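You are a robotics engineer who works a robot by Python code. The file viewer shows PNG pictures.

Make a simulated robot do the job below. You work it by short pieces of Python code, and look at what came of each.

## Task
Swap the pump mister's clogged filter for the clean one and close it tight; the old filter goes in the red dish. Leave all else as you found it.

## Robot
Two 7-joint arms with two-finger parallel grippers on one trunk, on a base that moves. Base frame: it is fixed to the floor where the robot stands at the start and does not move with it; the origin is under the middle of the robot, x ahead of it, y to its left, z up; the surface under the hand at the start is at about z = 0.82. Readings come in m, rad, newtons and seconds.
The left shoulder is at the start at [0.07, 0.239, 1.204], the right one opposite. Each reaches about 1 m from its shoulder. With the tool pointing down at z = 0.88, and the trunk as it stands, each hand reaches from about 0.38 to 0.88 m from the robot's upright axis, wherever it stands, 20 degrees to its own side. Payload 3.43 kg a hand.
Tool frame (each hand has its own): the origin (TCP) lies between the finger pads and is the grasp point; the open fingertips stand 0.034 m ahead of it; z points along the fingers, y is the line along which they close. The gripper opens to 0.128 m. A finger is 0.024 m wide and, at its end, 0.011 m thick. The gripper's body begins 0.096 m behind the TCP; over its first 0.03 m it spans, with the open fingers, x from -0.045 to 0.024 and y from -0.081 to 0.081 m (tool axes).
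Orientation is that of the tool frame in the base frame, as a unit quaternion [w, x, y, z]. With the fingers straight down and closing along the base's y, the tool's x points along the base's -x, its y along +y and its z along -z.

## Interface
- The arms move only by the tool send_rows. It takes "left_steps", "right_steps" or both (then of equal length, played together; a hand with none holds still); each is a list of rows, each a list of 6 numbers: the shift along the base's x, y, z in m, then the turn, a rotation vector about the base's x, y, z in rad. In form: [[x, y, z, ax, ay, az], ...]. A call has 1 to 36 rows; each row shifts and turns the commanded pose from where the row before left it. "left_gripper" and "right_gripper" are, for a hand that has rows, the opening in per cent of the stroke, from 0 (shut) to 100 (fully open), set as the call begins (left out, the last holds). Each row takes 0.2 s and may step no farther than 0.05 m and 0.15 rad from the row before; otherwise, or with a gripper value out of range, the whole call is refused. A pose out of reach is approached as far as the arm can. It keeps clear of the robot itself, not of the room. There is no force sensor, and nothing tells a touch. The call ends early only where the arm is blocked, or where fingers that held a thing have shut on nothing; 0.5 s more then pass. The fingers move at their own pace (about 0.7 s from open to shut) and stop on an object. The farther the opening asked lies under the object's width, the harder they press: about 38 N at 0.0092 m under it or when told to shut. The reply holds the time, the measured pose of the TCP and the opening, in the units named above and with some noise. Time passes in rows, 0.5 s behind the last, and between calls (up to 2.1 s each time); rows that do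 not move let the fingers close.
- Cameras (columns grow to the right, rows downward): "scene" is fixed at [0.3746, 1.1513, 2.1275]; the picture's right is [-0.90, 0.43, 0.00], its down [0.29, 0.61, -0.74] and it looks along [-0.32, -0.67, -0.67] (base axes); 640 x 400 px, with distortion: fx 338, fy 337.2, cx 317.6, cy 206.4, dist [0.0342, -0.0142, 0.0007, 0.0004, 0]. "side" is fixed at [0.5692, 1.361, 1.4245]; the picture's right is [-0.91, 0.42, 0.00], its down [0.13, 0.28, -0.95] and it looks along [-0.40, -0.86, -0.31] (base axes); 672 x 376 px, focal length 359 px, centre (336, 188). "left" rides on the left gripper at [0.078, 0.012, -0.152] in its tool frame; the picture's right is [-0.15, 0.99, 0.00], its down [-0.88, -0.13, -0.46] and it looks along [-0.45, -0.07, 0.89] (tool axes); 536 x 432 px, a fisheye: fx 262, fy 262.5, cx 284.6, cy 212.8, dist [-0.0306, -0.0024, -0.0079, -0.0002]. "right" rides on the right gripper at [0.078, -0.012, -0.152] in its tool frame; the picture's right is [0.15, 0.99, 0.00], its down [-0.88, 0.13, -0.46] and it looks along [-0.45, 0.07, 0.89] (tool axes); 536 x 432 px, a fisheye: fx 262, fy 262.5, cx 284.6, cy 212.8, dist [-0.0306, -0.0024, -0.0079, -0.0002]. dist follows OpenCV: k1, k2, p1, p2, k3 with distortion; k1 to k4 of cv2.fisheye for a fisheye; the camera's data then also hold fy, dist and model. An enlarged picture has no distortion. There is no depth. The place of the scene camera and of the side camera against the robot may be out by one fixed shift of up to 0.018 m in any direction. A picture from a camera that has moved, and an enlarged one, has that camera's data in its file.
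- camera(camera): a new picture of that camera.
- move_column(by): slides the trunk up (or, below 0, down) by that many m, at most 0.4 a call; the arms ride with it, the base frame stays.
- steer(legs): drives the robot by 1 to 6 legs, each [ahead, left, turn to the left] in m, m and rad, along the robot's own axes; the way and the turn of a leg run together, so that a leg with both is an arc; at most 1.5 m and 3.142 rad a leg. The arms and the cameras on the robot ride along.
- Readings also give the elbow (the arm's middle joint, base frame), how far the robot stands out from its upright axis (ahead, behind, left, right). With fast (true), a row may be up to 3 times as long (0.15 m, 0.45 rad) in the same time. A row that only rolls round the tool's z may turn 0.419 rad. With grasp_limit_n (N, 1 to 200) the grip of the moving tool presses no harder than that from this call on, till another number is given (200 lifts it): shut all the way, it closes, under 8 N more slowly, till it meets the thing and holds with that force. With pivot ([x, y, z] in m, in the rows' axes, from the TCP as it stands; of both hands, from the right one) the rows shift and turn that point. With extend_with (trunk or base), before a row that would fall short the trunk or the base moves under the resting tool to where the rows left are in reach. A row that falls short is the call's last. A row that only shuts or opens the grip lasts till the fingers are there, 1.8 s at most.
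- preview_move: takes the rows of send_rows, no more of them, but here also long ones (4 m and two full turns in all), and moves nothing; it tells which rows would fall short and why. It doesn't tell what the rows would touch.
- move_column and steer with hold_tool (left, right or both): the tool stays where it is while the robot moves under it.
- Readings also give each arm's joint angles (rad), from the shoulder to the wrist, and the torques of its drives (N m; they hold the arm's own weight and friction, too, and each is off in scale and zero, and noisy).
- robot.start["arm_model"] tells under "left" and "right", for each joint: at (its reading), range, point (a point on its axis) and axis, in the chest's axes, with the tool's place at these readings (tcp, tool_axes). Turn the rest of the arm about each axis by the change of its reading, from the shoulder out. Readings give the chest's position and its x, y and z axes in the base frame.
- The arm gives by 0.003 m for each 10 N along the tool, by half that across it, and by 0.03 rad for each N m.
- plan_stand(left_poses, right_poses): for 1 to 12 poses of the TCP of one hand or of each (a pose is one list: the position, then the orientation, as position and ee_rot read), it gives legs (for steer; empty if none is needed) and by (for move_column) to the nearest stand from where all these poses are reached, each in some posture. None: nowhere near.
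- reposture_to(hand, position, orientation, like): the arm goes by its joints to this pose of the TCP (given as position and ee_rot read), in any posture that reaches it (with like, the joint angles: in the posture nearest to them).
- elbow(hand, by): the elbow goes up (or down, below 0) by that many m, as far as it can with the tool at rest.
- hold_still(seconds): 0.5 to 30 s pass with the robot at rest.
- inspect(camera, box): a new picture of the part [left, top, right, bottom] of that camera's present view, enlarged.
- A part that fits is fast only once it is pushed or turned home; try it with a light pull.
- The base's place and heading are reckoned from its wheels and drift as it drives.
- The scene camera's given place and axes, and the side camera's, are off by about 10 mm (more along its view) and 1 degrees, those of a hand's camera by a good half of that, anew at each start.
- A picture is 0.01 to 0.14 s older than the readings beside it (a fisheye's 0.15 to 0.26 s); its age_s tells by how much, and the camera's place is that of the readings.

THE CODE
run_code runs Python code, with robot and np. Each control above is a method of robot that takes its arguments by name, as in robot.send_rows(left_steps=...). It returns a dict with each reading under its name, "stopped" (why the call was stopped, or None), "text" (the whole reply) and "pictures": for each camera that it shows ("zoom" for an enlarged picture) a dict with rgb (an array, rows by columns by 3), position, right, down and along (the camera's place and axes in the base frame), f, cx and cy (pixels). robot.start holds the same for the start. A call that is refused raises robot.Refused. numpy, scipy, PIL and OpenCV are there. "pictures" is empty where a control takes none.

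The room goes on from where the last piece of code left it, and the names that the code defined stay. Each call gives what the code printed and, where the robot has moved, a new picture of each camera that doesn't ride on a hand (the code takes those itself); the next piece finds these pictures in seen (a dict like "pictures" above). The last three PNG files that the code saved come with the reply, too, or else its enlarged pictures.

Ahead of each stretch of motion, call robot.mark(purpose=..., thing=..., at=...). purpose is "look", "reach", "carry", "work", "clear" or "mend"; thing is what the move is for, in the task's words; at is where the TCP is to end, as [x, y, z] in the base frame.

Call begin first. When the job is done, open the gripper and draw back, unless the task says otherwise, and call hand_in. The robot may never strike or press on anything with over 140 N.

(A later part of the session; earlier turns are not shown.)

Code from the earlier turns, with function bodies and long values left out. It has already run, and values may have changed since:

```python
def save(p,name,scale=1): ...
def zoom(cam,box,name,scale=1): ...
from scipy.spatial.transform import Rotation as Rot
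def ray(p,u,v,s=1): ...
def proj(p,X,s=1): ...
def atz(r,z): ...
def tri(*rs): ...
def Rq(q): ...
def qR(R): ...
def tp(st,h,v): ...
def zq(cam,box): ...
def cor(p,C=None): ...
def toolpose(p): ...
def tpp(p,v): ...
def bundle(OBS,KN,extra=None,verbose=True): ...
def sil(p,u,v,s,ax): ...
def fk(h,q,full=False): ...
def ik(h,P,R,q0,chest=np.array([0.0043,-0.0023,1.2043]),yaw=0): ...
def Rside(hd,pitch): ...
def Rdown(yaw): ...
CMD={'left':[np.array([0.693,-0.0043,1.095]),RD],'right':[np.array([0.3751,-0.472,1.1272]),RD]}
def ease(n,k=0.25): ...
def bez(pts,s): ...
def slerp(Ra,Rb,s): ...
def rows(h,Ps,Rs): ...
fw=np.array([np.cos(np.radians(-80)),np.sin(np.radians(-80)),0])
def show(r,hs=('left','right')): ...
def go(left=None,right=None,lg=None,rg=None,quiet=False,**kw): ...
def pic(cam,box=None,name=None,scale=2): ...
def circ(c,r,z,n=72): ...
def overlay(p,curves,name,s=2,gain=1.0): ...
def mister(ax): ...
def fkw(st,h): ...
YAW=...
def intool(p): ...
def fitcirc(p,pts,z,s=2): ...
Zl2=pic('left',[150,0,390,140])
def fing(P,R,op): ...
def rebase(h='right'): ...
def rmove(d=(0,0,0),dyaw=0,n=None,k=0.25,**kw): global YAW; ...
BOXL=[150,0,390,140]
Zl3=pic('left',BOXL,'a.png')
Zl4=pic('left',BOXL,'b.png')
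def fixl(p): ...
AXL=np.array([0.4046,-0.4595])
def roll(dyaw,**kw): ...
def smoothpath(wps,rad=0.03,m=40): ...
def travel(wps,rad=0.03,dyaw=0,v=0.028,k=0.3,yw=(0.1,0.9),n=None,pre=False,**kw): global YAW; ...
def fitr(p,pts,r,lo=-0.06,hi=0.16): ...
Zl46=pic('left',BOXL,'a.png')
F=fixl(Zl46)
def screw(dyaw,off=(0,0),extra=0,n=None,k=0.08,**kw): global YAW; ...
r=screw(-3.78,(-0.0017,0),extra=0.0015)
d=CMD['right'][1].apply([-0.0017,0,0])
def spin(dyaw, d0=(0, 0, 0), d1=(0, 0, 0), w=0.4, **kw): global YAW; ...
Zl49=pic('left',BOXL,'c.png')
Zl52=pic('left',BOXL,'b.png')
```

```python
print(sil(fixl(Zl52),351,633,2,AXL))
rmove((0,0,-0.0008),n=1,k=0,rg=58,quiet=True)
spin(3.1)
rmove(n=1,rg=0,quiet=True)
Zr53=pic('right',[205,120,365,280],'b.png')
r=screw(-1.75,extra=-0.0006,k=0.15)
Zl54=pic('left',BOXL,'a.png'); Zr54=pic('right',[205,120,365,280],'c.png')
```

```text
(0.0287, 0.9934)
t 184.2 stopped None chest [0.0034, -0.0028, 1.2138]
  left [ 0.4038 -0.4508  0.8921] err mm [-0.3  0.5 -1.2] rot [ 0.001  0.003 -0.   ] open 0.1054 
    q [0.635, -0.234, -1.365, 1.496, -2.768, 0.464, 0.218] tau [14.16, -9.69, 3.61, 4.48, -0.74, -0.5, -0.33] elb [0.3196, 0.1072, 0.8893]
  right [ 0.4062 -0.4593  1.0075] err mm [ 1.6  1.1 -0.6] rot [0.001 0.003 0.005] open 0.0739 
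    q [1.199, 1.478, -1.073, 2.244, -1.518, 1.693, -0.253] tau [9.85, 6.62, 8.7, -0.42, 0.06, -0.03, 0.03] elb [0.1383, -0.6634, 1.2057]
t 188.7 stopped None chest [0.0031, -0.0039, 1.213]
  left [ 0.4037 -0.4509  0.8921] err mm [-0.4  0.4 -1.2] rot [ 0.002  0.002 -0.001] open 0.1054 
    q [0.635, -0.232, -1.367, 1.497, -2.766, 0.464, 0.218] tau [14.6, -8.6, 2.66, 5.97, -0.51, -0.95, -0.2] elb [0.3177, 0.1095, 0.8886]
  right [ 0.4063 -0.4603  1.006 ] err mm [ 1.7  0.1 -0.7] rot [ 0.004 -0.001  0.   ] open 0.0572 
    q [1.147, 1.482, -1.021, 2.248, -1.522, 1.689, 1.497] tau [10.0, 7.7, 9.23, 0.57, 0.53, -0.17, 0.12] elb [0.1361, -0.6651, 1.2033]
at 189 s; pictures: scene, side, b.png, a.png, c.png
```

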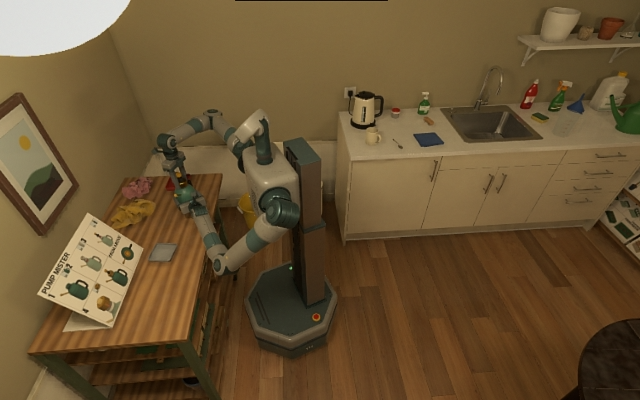

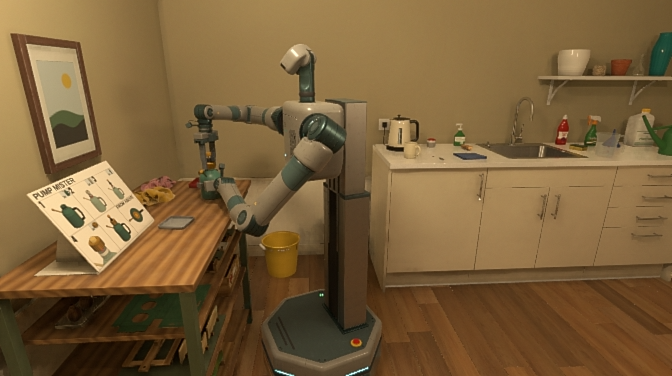

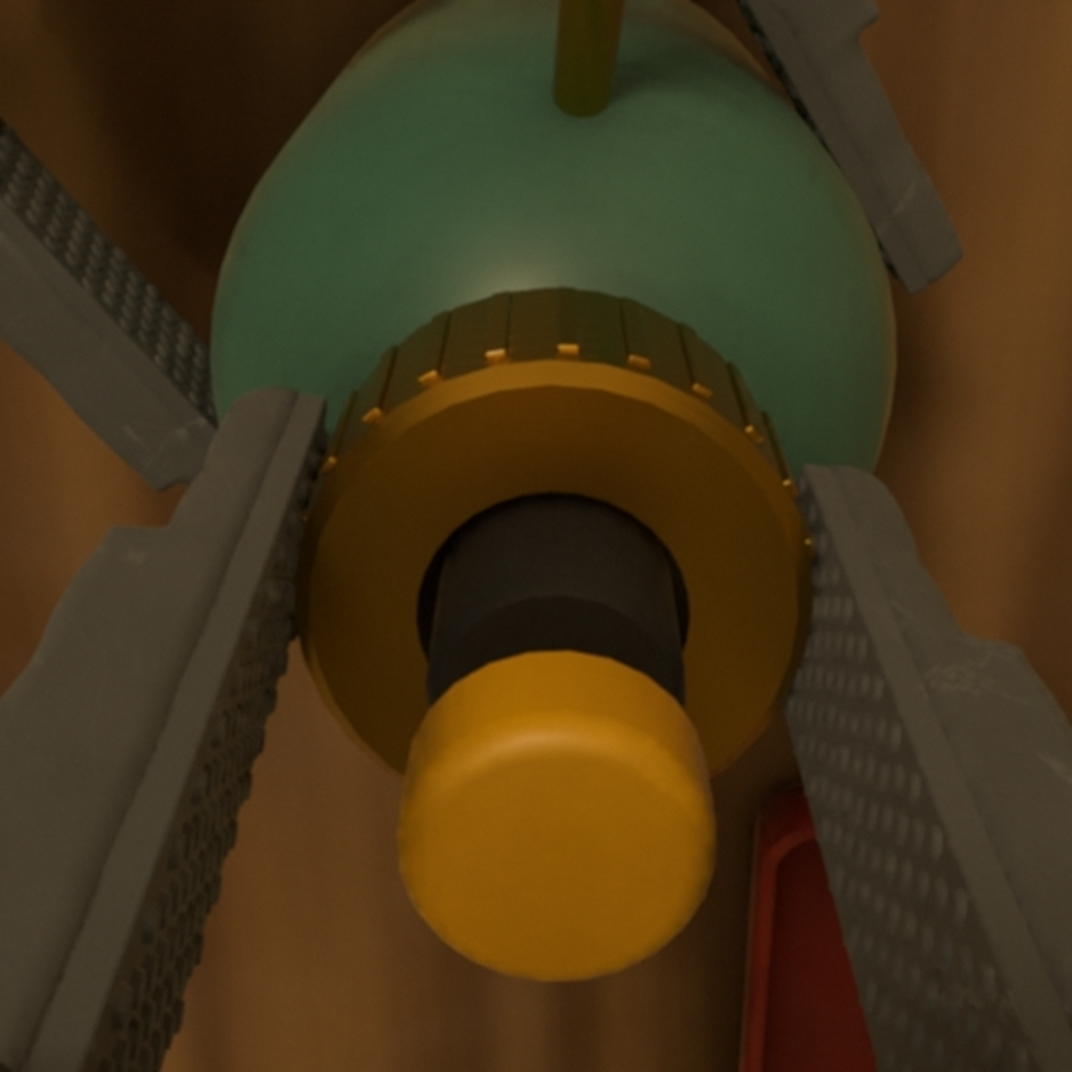

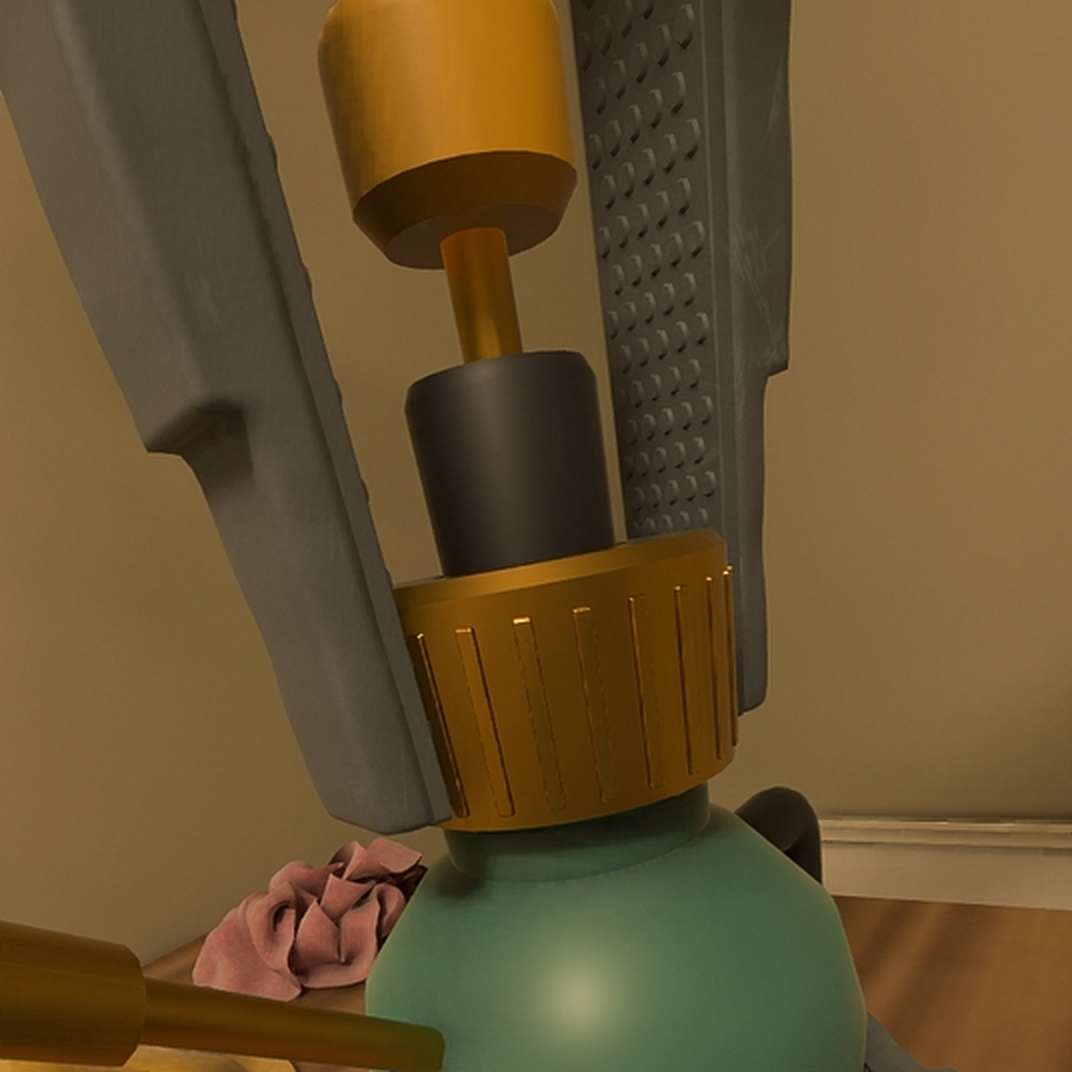

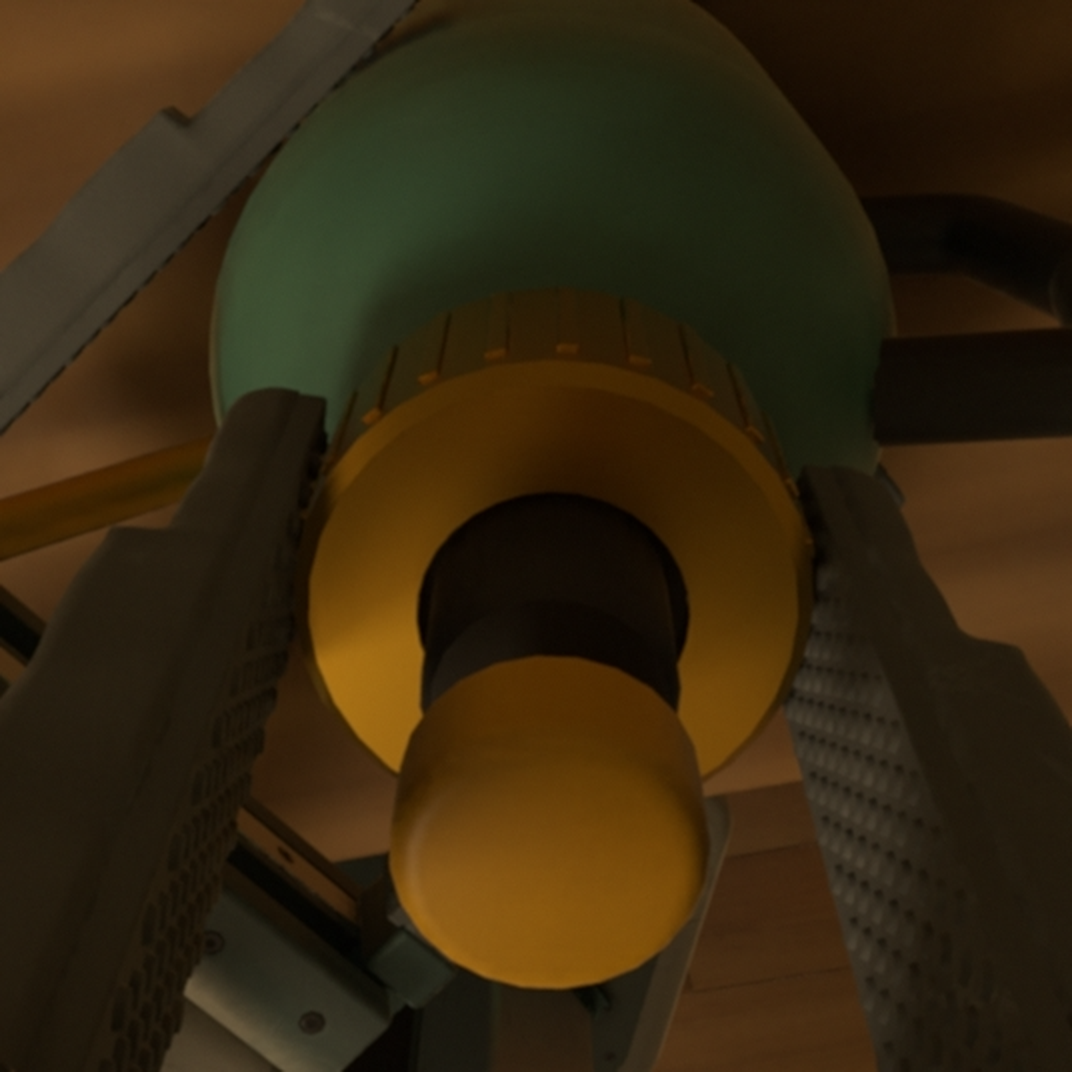

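```python
for i in range(7):
    r=screw(-0.16,n=2,k=0,quiet=True)
    e=(Rq(r['right_ee_rot'])*CMD['right'][1].inv()).as_rotvec()
    t7=r['right_joint torques'][6]
    print(i,'tau7',t7,'q7',r['right_joint angles'][6],'lag',round(e[2],3),'open',r['right_opening'],r['stopped'])
    if t7>0.45 or r['stopped']: break
Zl55=pic('left',BOXL,'a.png'); Zr55=pic('right',[205,120,365,280],'b.png')
```

```text
0 tau7 0.13 q7 1.653 lag 0.005 open 0.0572 None
1 tau7 0.35 q7 1.808 lag 0.008 open 0.0572 None
2 tau7 0.96 q7 1.946 lag 0.03 open 0.0572 None
at 191 s; pictures: scene, side, a.png, b.png
```

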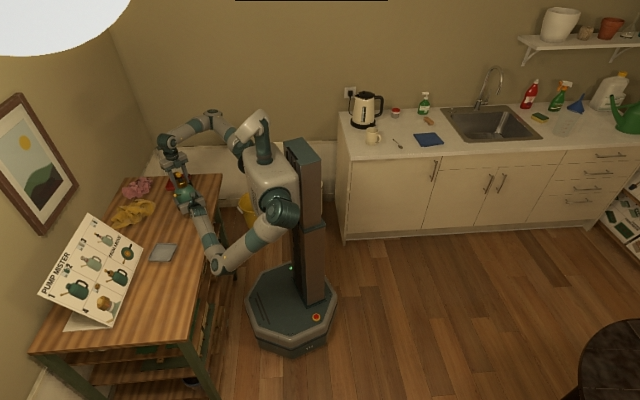

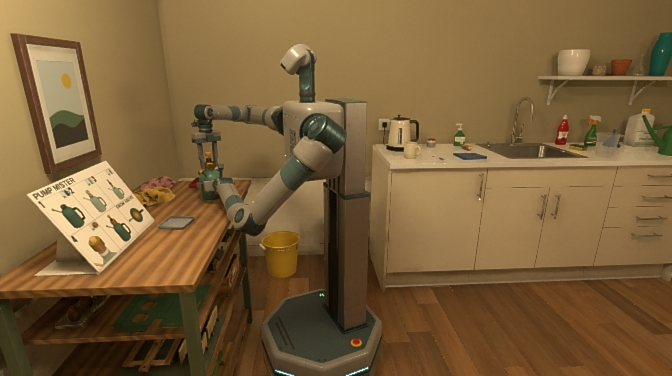

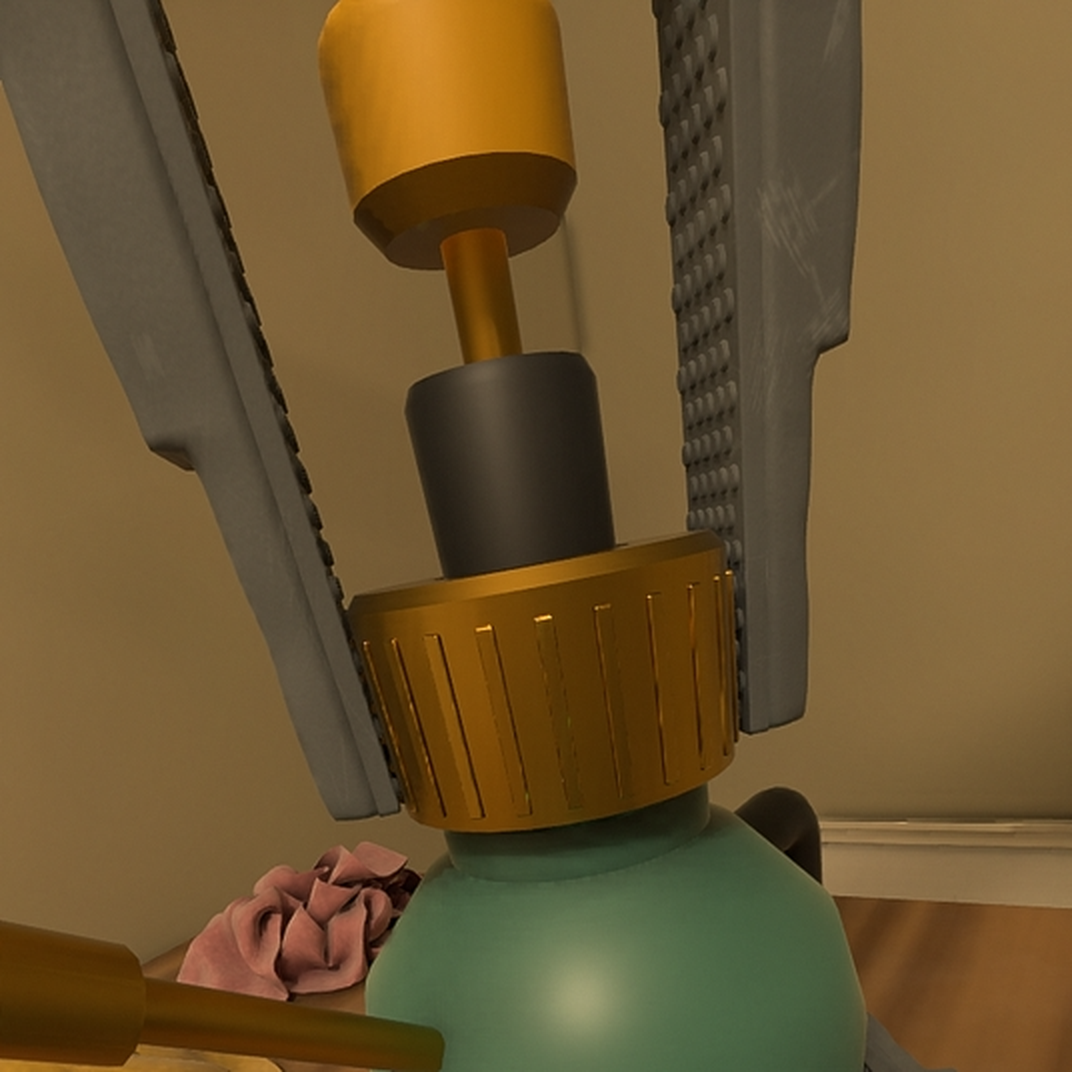

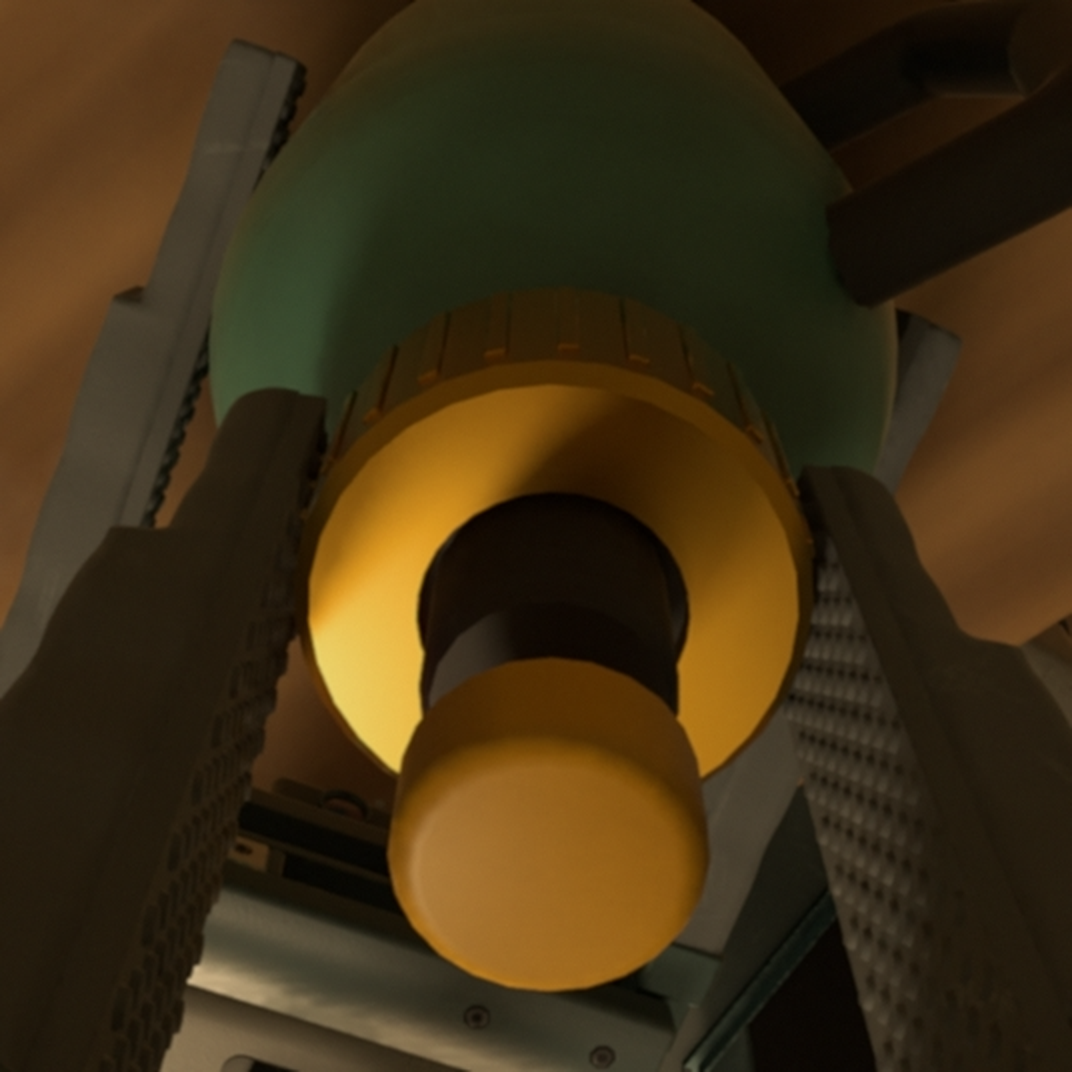

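```python
def edge(p,us,v0,v1,ch):
    im=p['rgb'].astype(float); out=[]
    for u in us:
        col=ch(im[v0:v1,u]); g=np.abs(np.diff(col)); i=int(np.argmax(g)); lo,hi=max(i-2,0),min(i+3,len(g)); out.append(v0+(g[lo:hi]*np.arange(lo,hi)).sum()/g[lo:hi].sum())
    return round(float(np.mean(out)),2)
for n,p in (('start',Zl2),('start gripped',Zl3),('1.2 rad open',Zl4),('before',Zl54),('now',Zl55)):
    print(n,'collar top',edge(p,range(235,295),268,292,lambda c:c[:,0]-c[:,2]),'collar bottom',edge(p,range(245,290),400,422,lambda c:c[:,0]-c[:,1]),'barrel top',edge(p,range(267,283),168,184,lambda c:c[:,0]),'shoulder',edge(p,range(365,385),400,430,lambda c:c[:,1]-c[:,0]))
```

```text
start collar top 282.17 collar bottom 413.36 barrel top 174.77 shoulder 409.56
start gripped collar top 282.1 collar bottom 413.31 barrel top 174.86 shoulder 408.24
1.2 rad open collar top 279.17 collar bottom 411.44 barrel top 174.41 shoulder 410.62
before collar top 281.15 collar bottom 412.53 barrel top 174.55 shoulder 409.27
now collar top 282.05 collar bottom 413.13 barrel top 174.86 shoulder 409.67
at 191 s; pictures: none, as the robot has not moved
```

```python
r=screw(-0.04,n=1,k=0)
Zl56=pic('left',BOXL,'a.png'); Zr56=pic('right',[205,120,365,280],'b.png')
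p=Zl56; print(edge(p,range(235,295),268,292,lambda c:c[:,0]-c[:,2]),edge(p,range(245,290),400,422,lambda c:c[:,0]-c[:,1]))
```

```text
t 192.1 stopped None chest [0.0039, -0.0024, 1.2133]
  left [ 0.4039 -0.4507  0.8921] err mm [-0.2  0.6 -1.2] rot [ 0.003  0.003 -0.027] open 0.1054 
    q [0.67, -0.227, -1.391, 1.485, -2.717, 0.438, 0.211] tau [14.72, -8.06, 4.46, 5.1, -0.46, -0.42, -0.06] elb [0.3299, 0.1121, 0.8966]
  right [ 0.4063 -0.4606  1.0057] err mm [ 1.7 -0.2 -0.8] rot [ 0.002 -0.001  0.039] open 0.0578 
    q [1.133, 1.482, -1.007, 2.248, -1.524, 1.691, 1.977] tau [9.36, 8.94, 8.47, -1.95, -0.31, 0.04, 1.09] elb [0.1386, -0.6641, 1.2047]
282.07 413.16
at 192 s; pictures: scene, side, a.png, b.png
```

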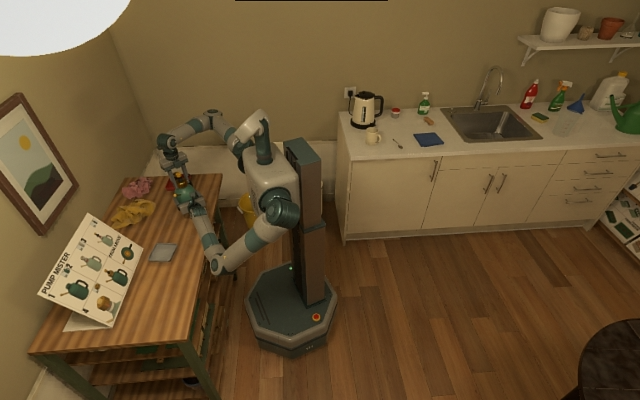

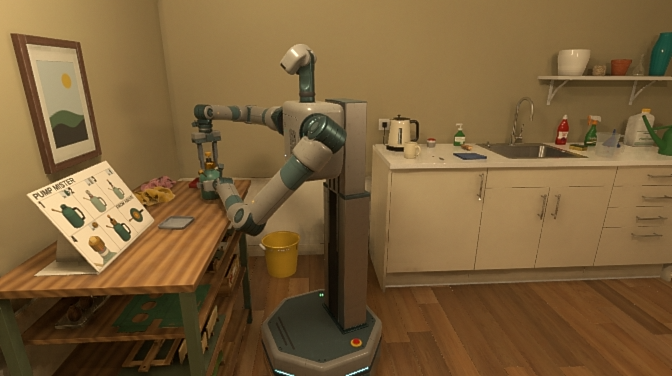

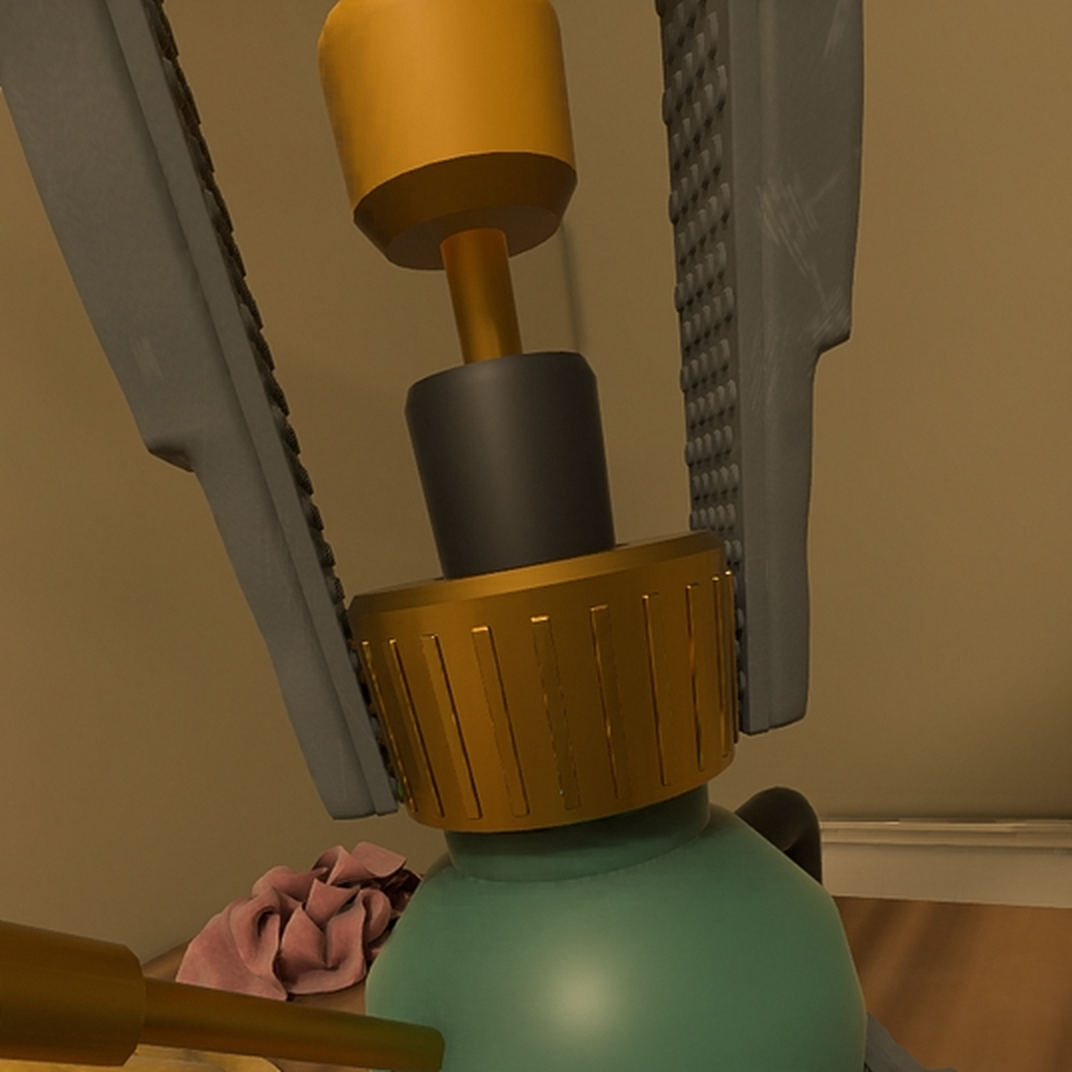

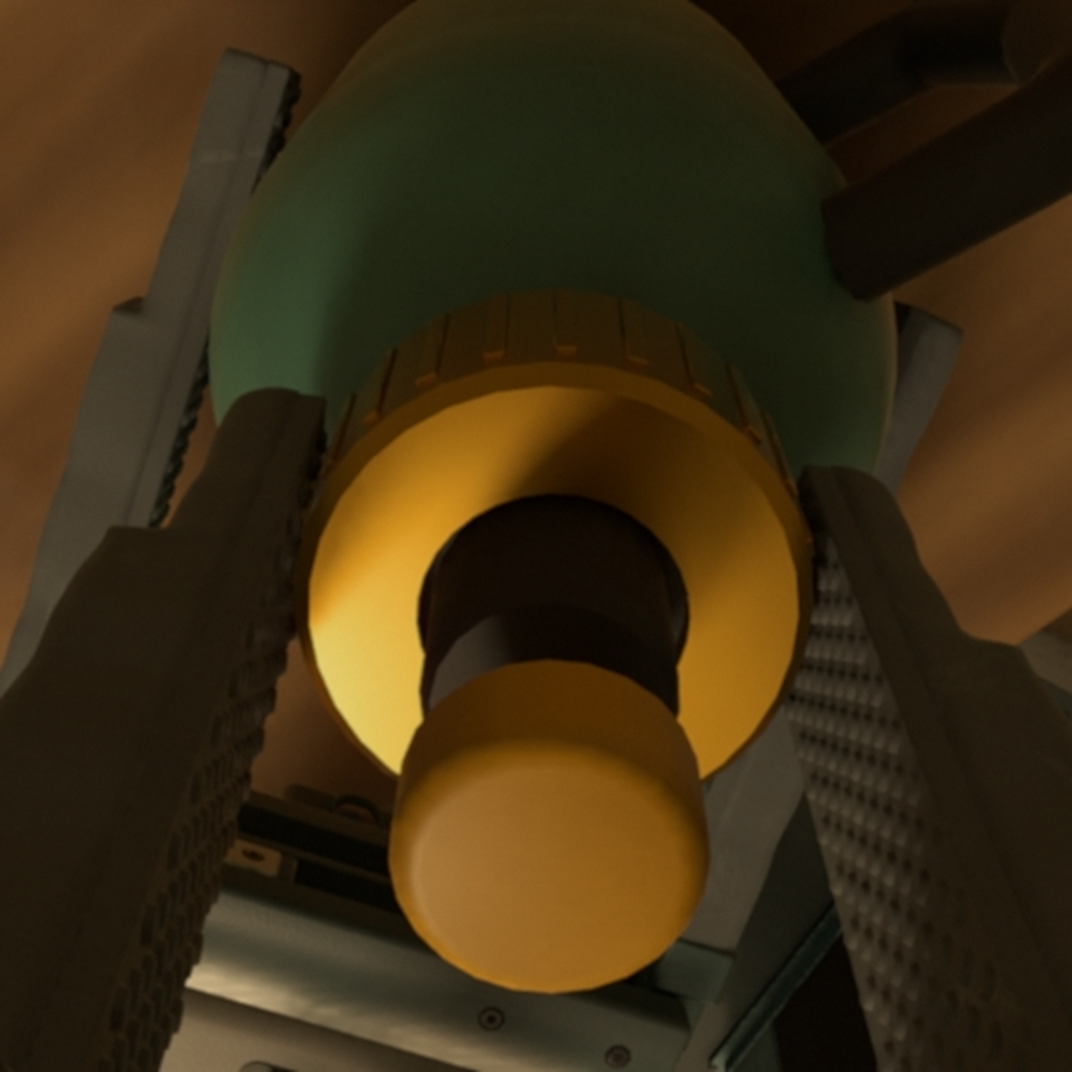

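```python
r=screw(-0.07,n=2,k=0)
Zl57=pic('left',BOXL,'a.png'); Zr57=pic('right',[205,120,365,280],'b.png')
p=Zl57; print(edge(p,range(235,295),268,292,lambda c:c[:,0]-c[:,2]),edge(p,range(245,290),400,422,lambda c:c[:,0]-c[:,1]))
```

```text
t 193.3 stopped None chest [0.0039, -0.0026, 1.2132]
  left [ 0.4037 -0.4507  0.8921] err mm [-0.4  0.6 -1.2] rot [ 0.002  0.002 -0.024] open 0.1054 
    q [0.668, -0.227, -1.389, 1.487, -2.721, 0.44, 0.211] tau [14.02, -7.96, 3.85, 5.4, -0.26, -0.28, -0.08] elb [0.3264, 0.1105, 0.8951]
  right [ 0.4061 -0.4608  1.0057] err mm [ 1.5 -0.4 -0.7] rot [ 0.004 -0.001  0.034] open 0.058 
    q [1.131, 1.482, -1.005, 2.246, -1.522, 1.691, 2.051] tau [10.7, 9.38, 9.44, -1.08, -0.31, 0.01, 0.86] elb [0.1386, -0.6641, 1.2047]
282.09 413.13
at 193 s; pictures: scene, side, a.png, b.png
```

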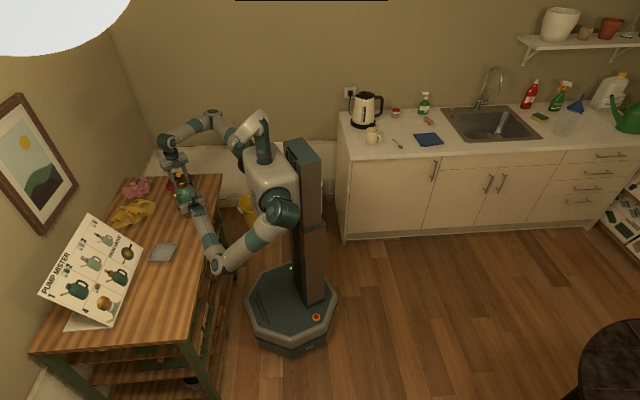

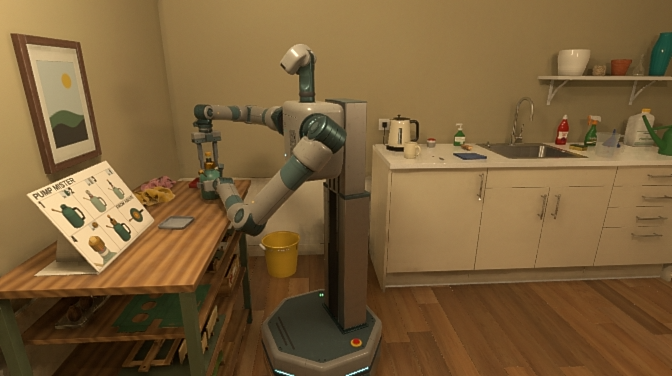

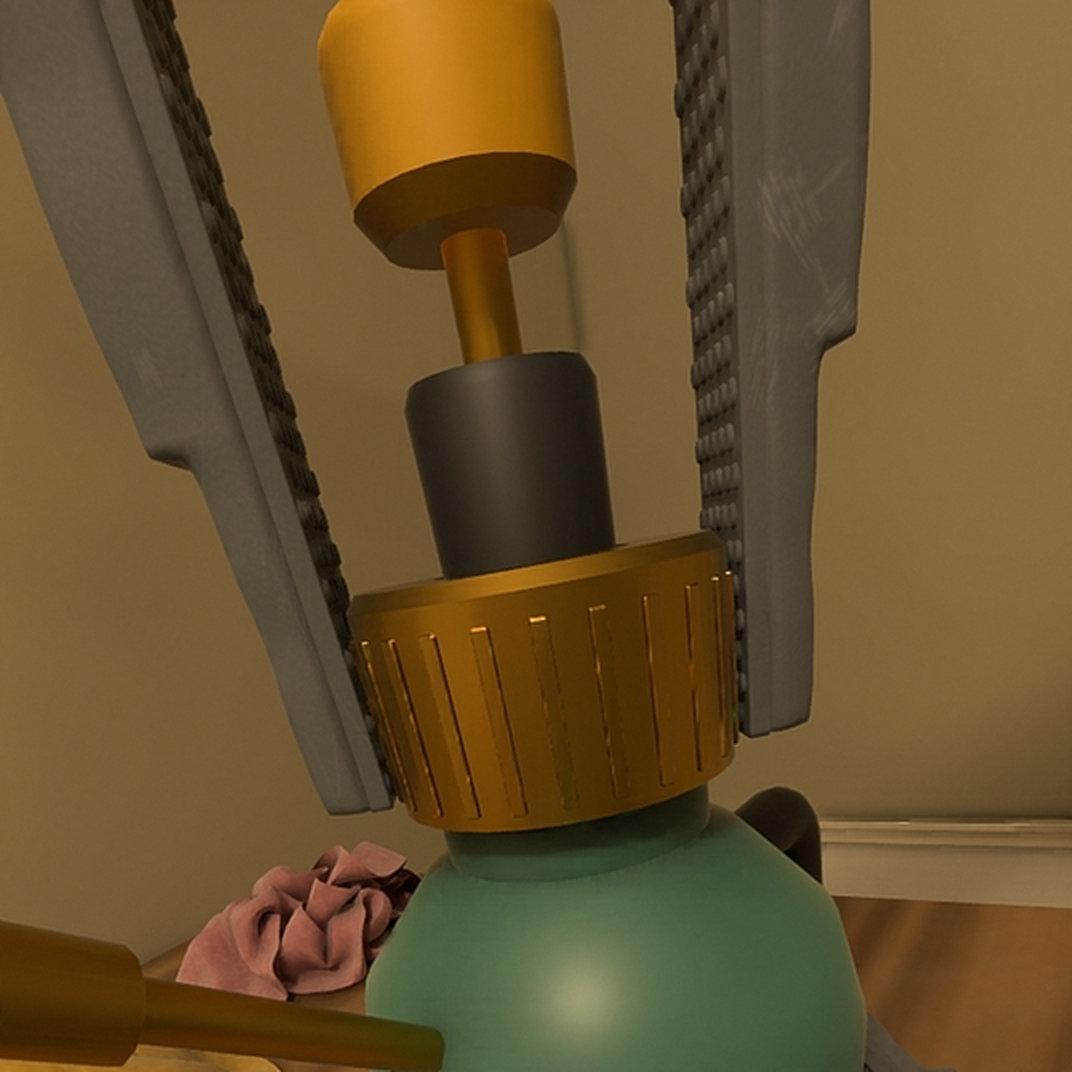

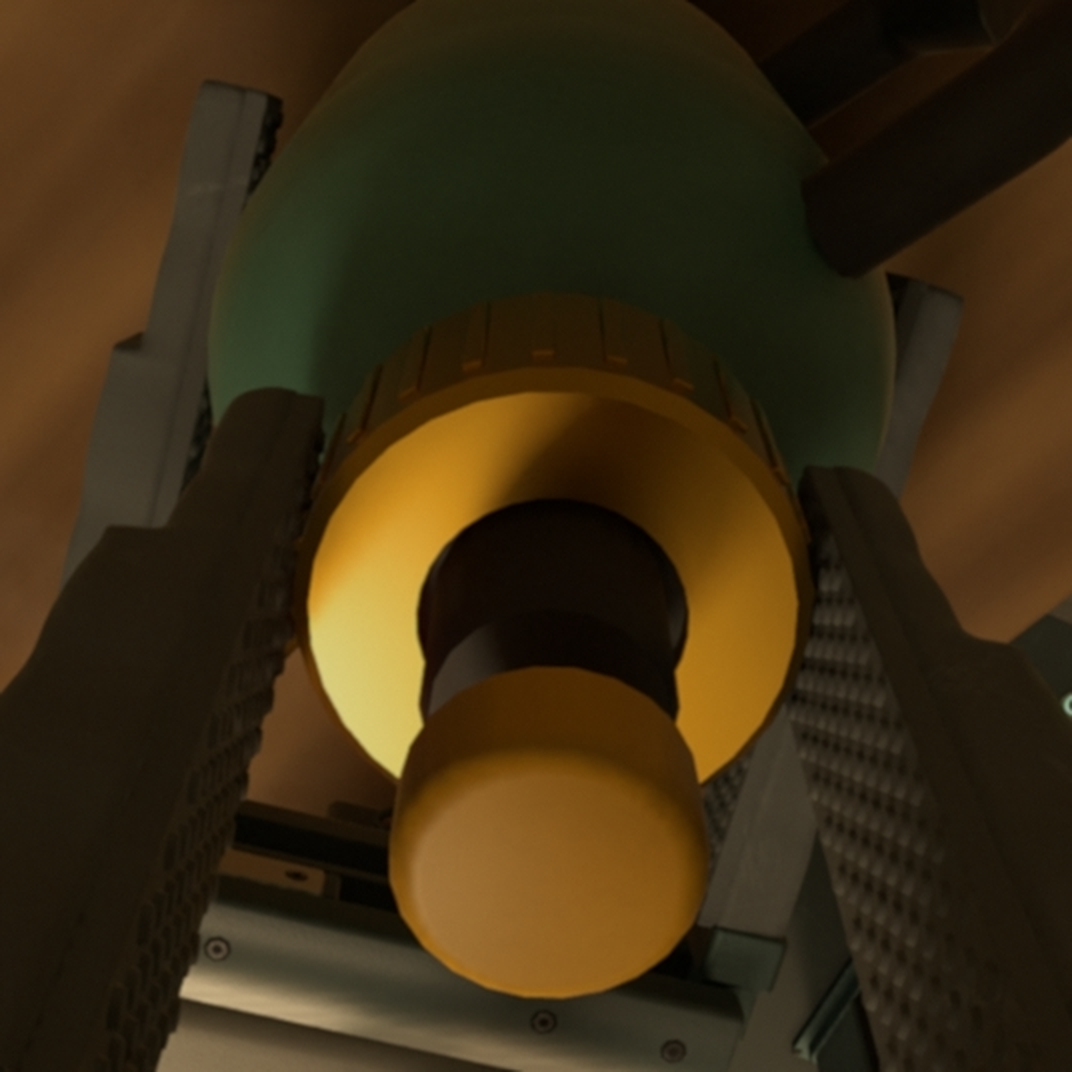

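```python
robot.mark(purpose='clear',thing='pump mister',at=[0.405,-0.50,1.125])
rmove(n=1,rg=75,quiet=True)
Zl58=pic('left',BOXL); p=Zl58; print(edge(p,range(235,295),268,292,lambda c:c[:,0]-c[:,2]),edge(p,range(245,290),400,422,lambda c:c[:,0]-c[:,1]))
go(left=([CMD['left'][0]],[CMD['left'][1]]),lg=100,quiet=True)
n=12; s=ease(n,0.35)
PL0=CMD['left'][0]; PR0=CMD['right'][0]
PsL=bez([PL0,PL0-fw*0.10+[0,0,0.005],PL0-fw*0.17+[0,0,0.025]],s)
PsR=bez([PR0,PR0+[0,0,0.09],PR0+[0,0,0.125],PR0+[0.01,-0.07,0.14]],s)
aL=(PsL,[CMD['left'][1]]*n); aR=(PsR,[CMD['right'][1]]*n)
pv=robot.preview_move(left_steps=rows('left',*aL),right_steps=rows('right',*aR)); print(pv['text'])
if 'every row is in reach' in pv: r=go(left=aL,right=aR,rg=100)
L59=pic('left',None,'a.png'); Zc59=pic('scene',[105,160,225,270],'b.png'); Zs59=pic('side',[180,145,240,205],'c.png')
```

```text
281.98 412.99
every row is in reach
t 197.9 stopped None chest [0.0036, -0.0019, 1.2134]
  left [ 0.3749 -0.2835  0.9172] err mm [ 0.3  0.4 -1.1] rot [0.003 0.003 0.002] open 0.1283 
    q [0.499, 0.11, -1.244, 2.035, -2.7, 0.677, 0.12] tau [13.48, -2.19, 4.04, 5.24, -0.48, -1.09, -0.31] elb [0.2858, 0.2526, 0.8414]
  right [ 0.4167 -0.5299  1.1456] err mm [ 2.1  0.5 -0.8] rot [ 0.004  0.002 -0.001] open 0.1279 
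    q [1.672, 1.47, -1.18, 1.984, -1.346, 2.011, 1.899] tau [10.41, -2.09, 8.22, -1.37, -0.04, 0.0, 0.04] elb [0.1422, -0.6652, 1.2341]
at 198 s; pictures: scene, side, a.png, b.png, c.png
```

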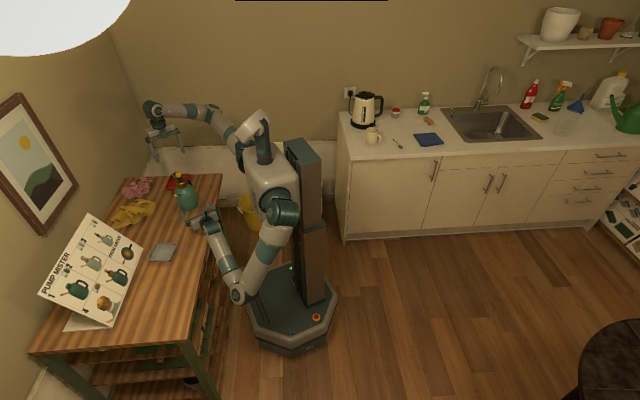

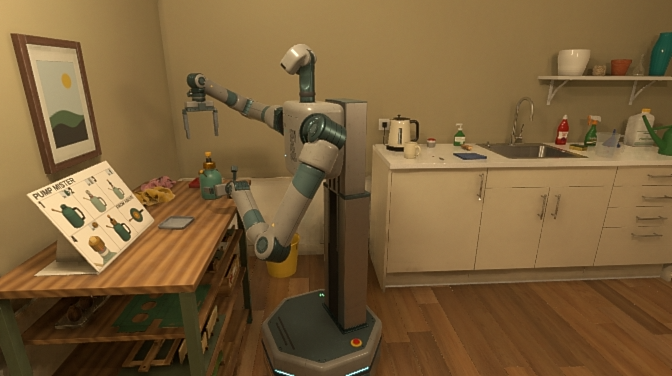

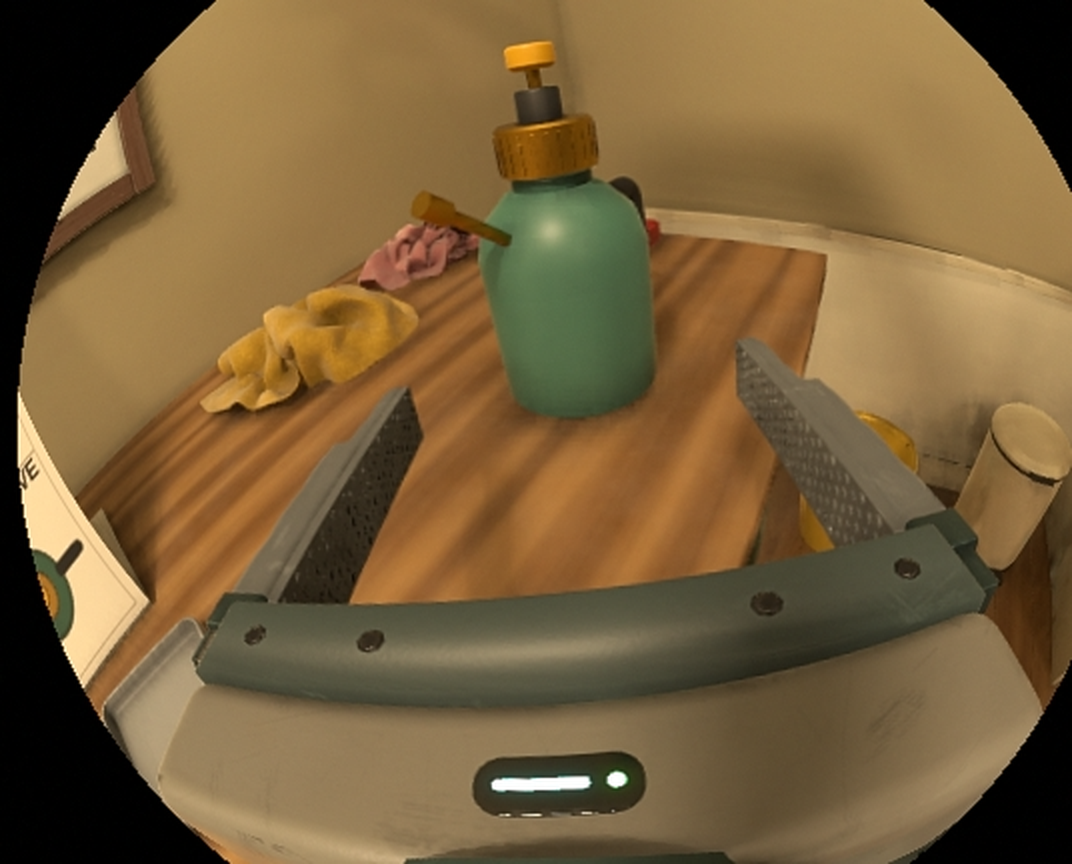

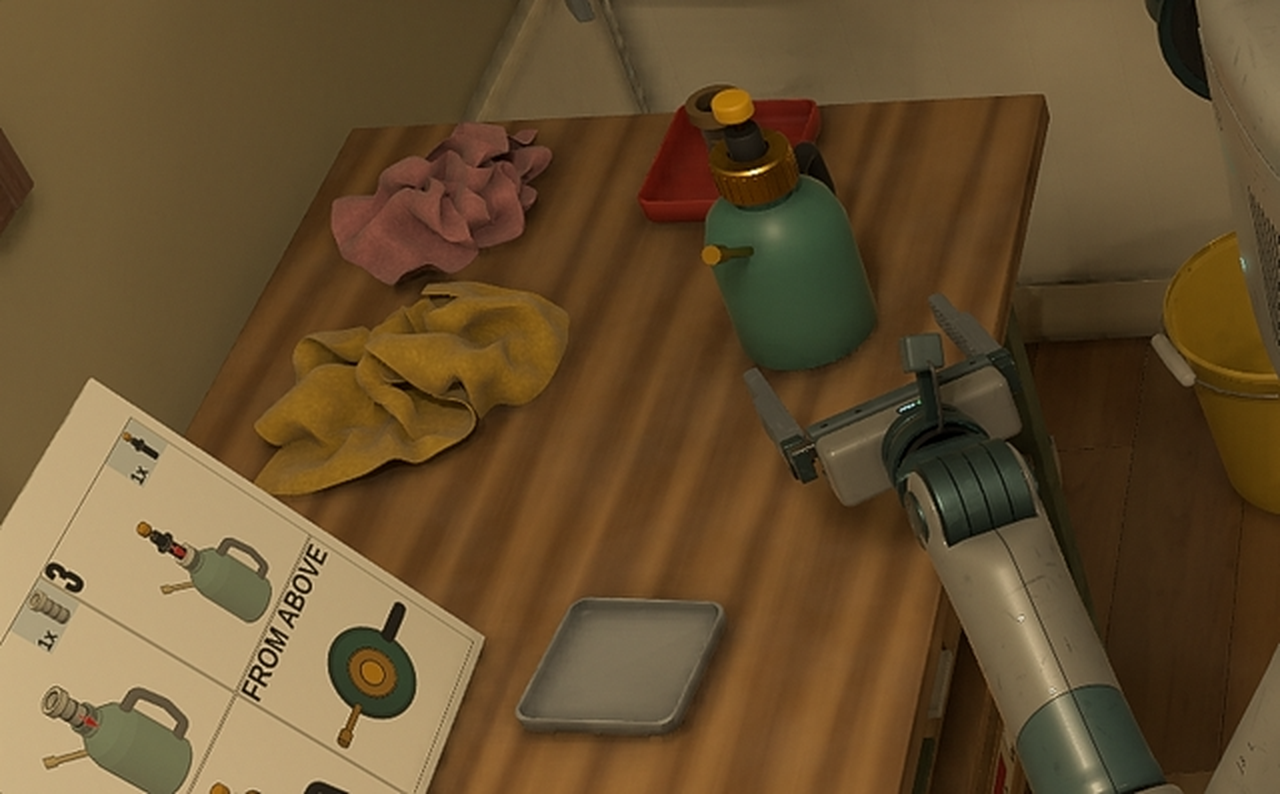

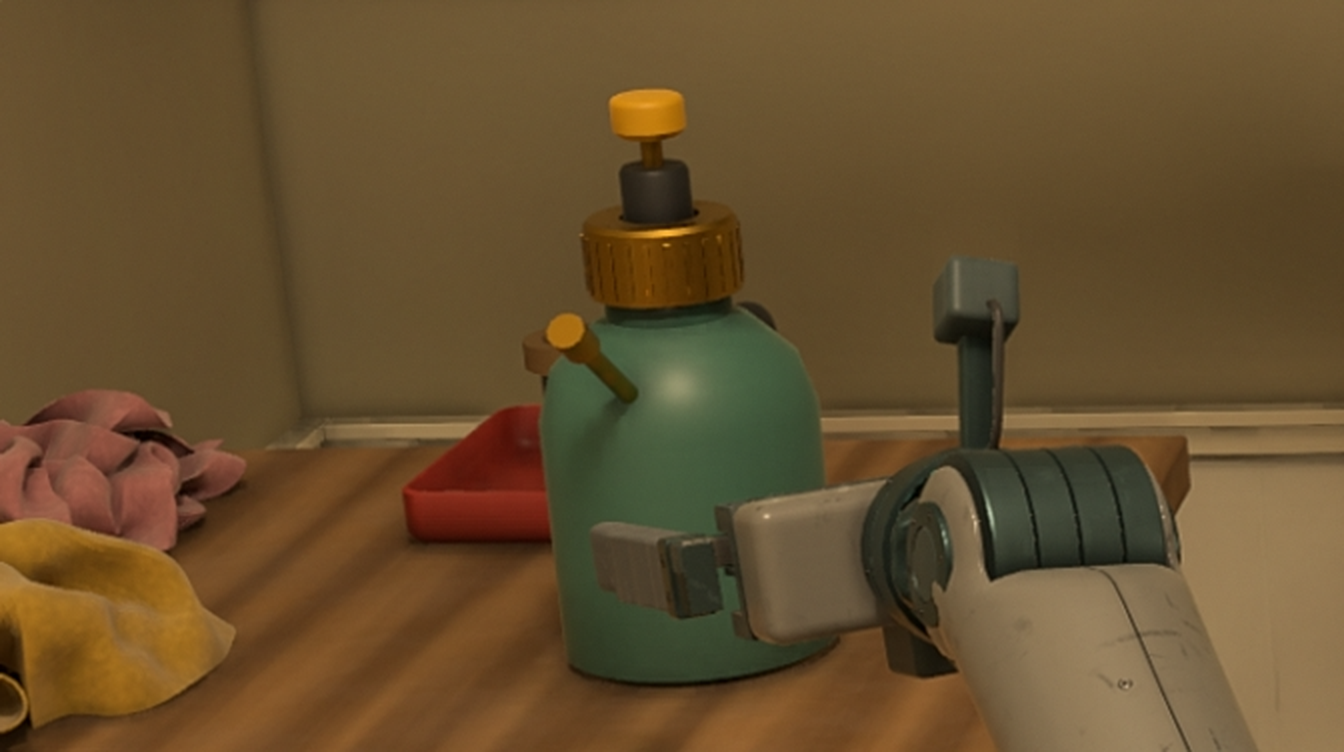

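```python
R60=pic('right',None,'a.png')
```

```text
at 198 s; pictures: a.png
```

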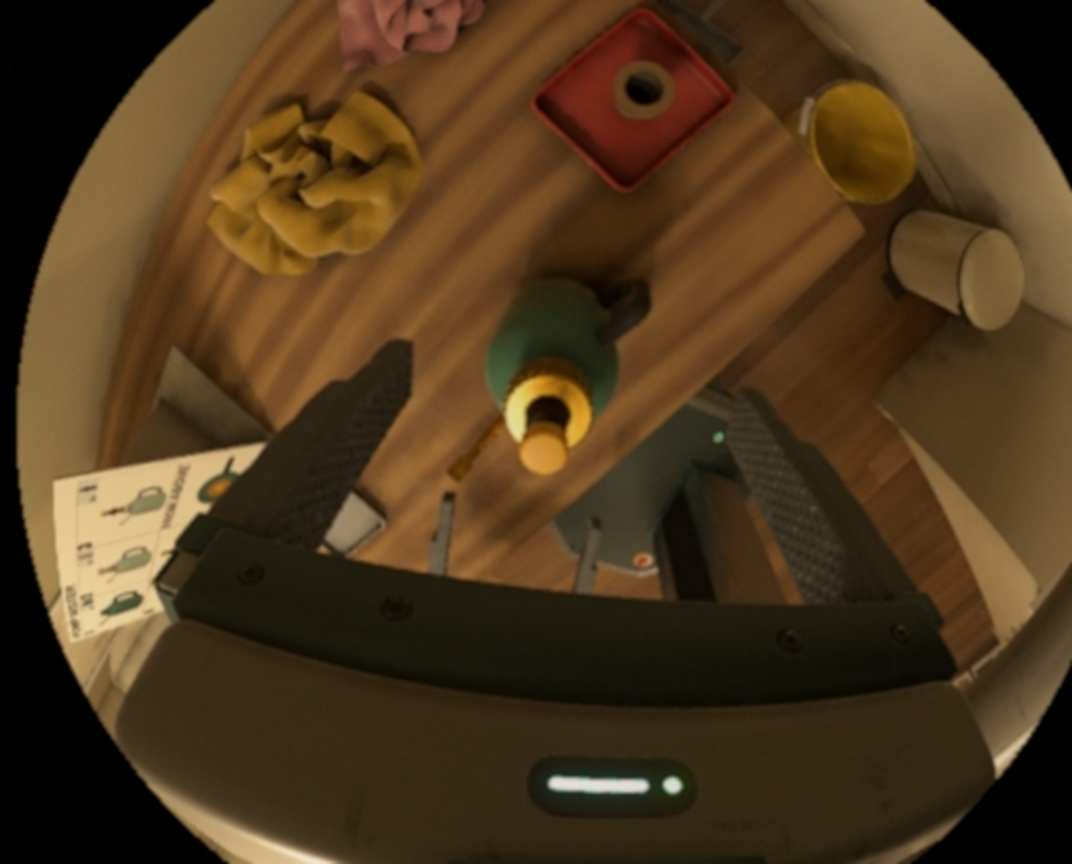

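Request:
hand_in()

```text
Handed in.
```

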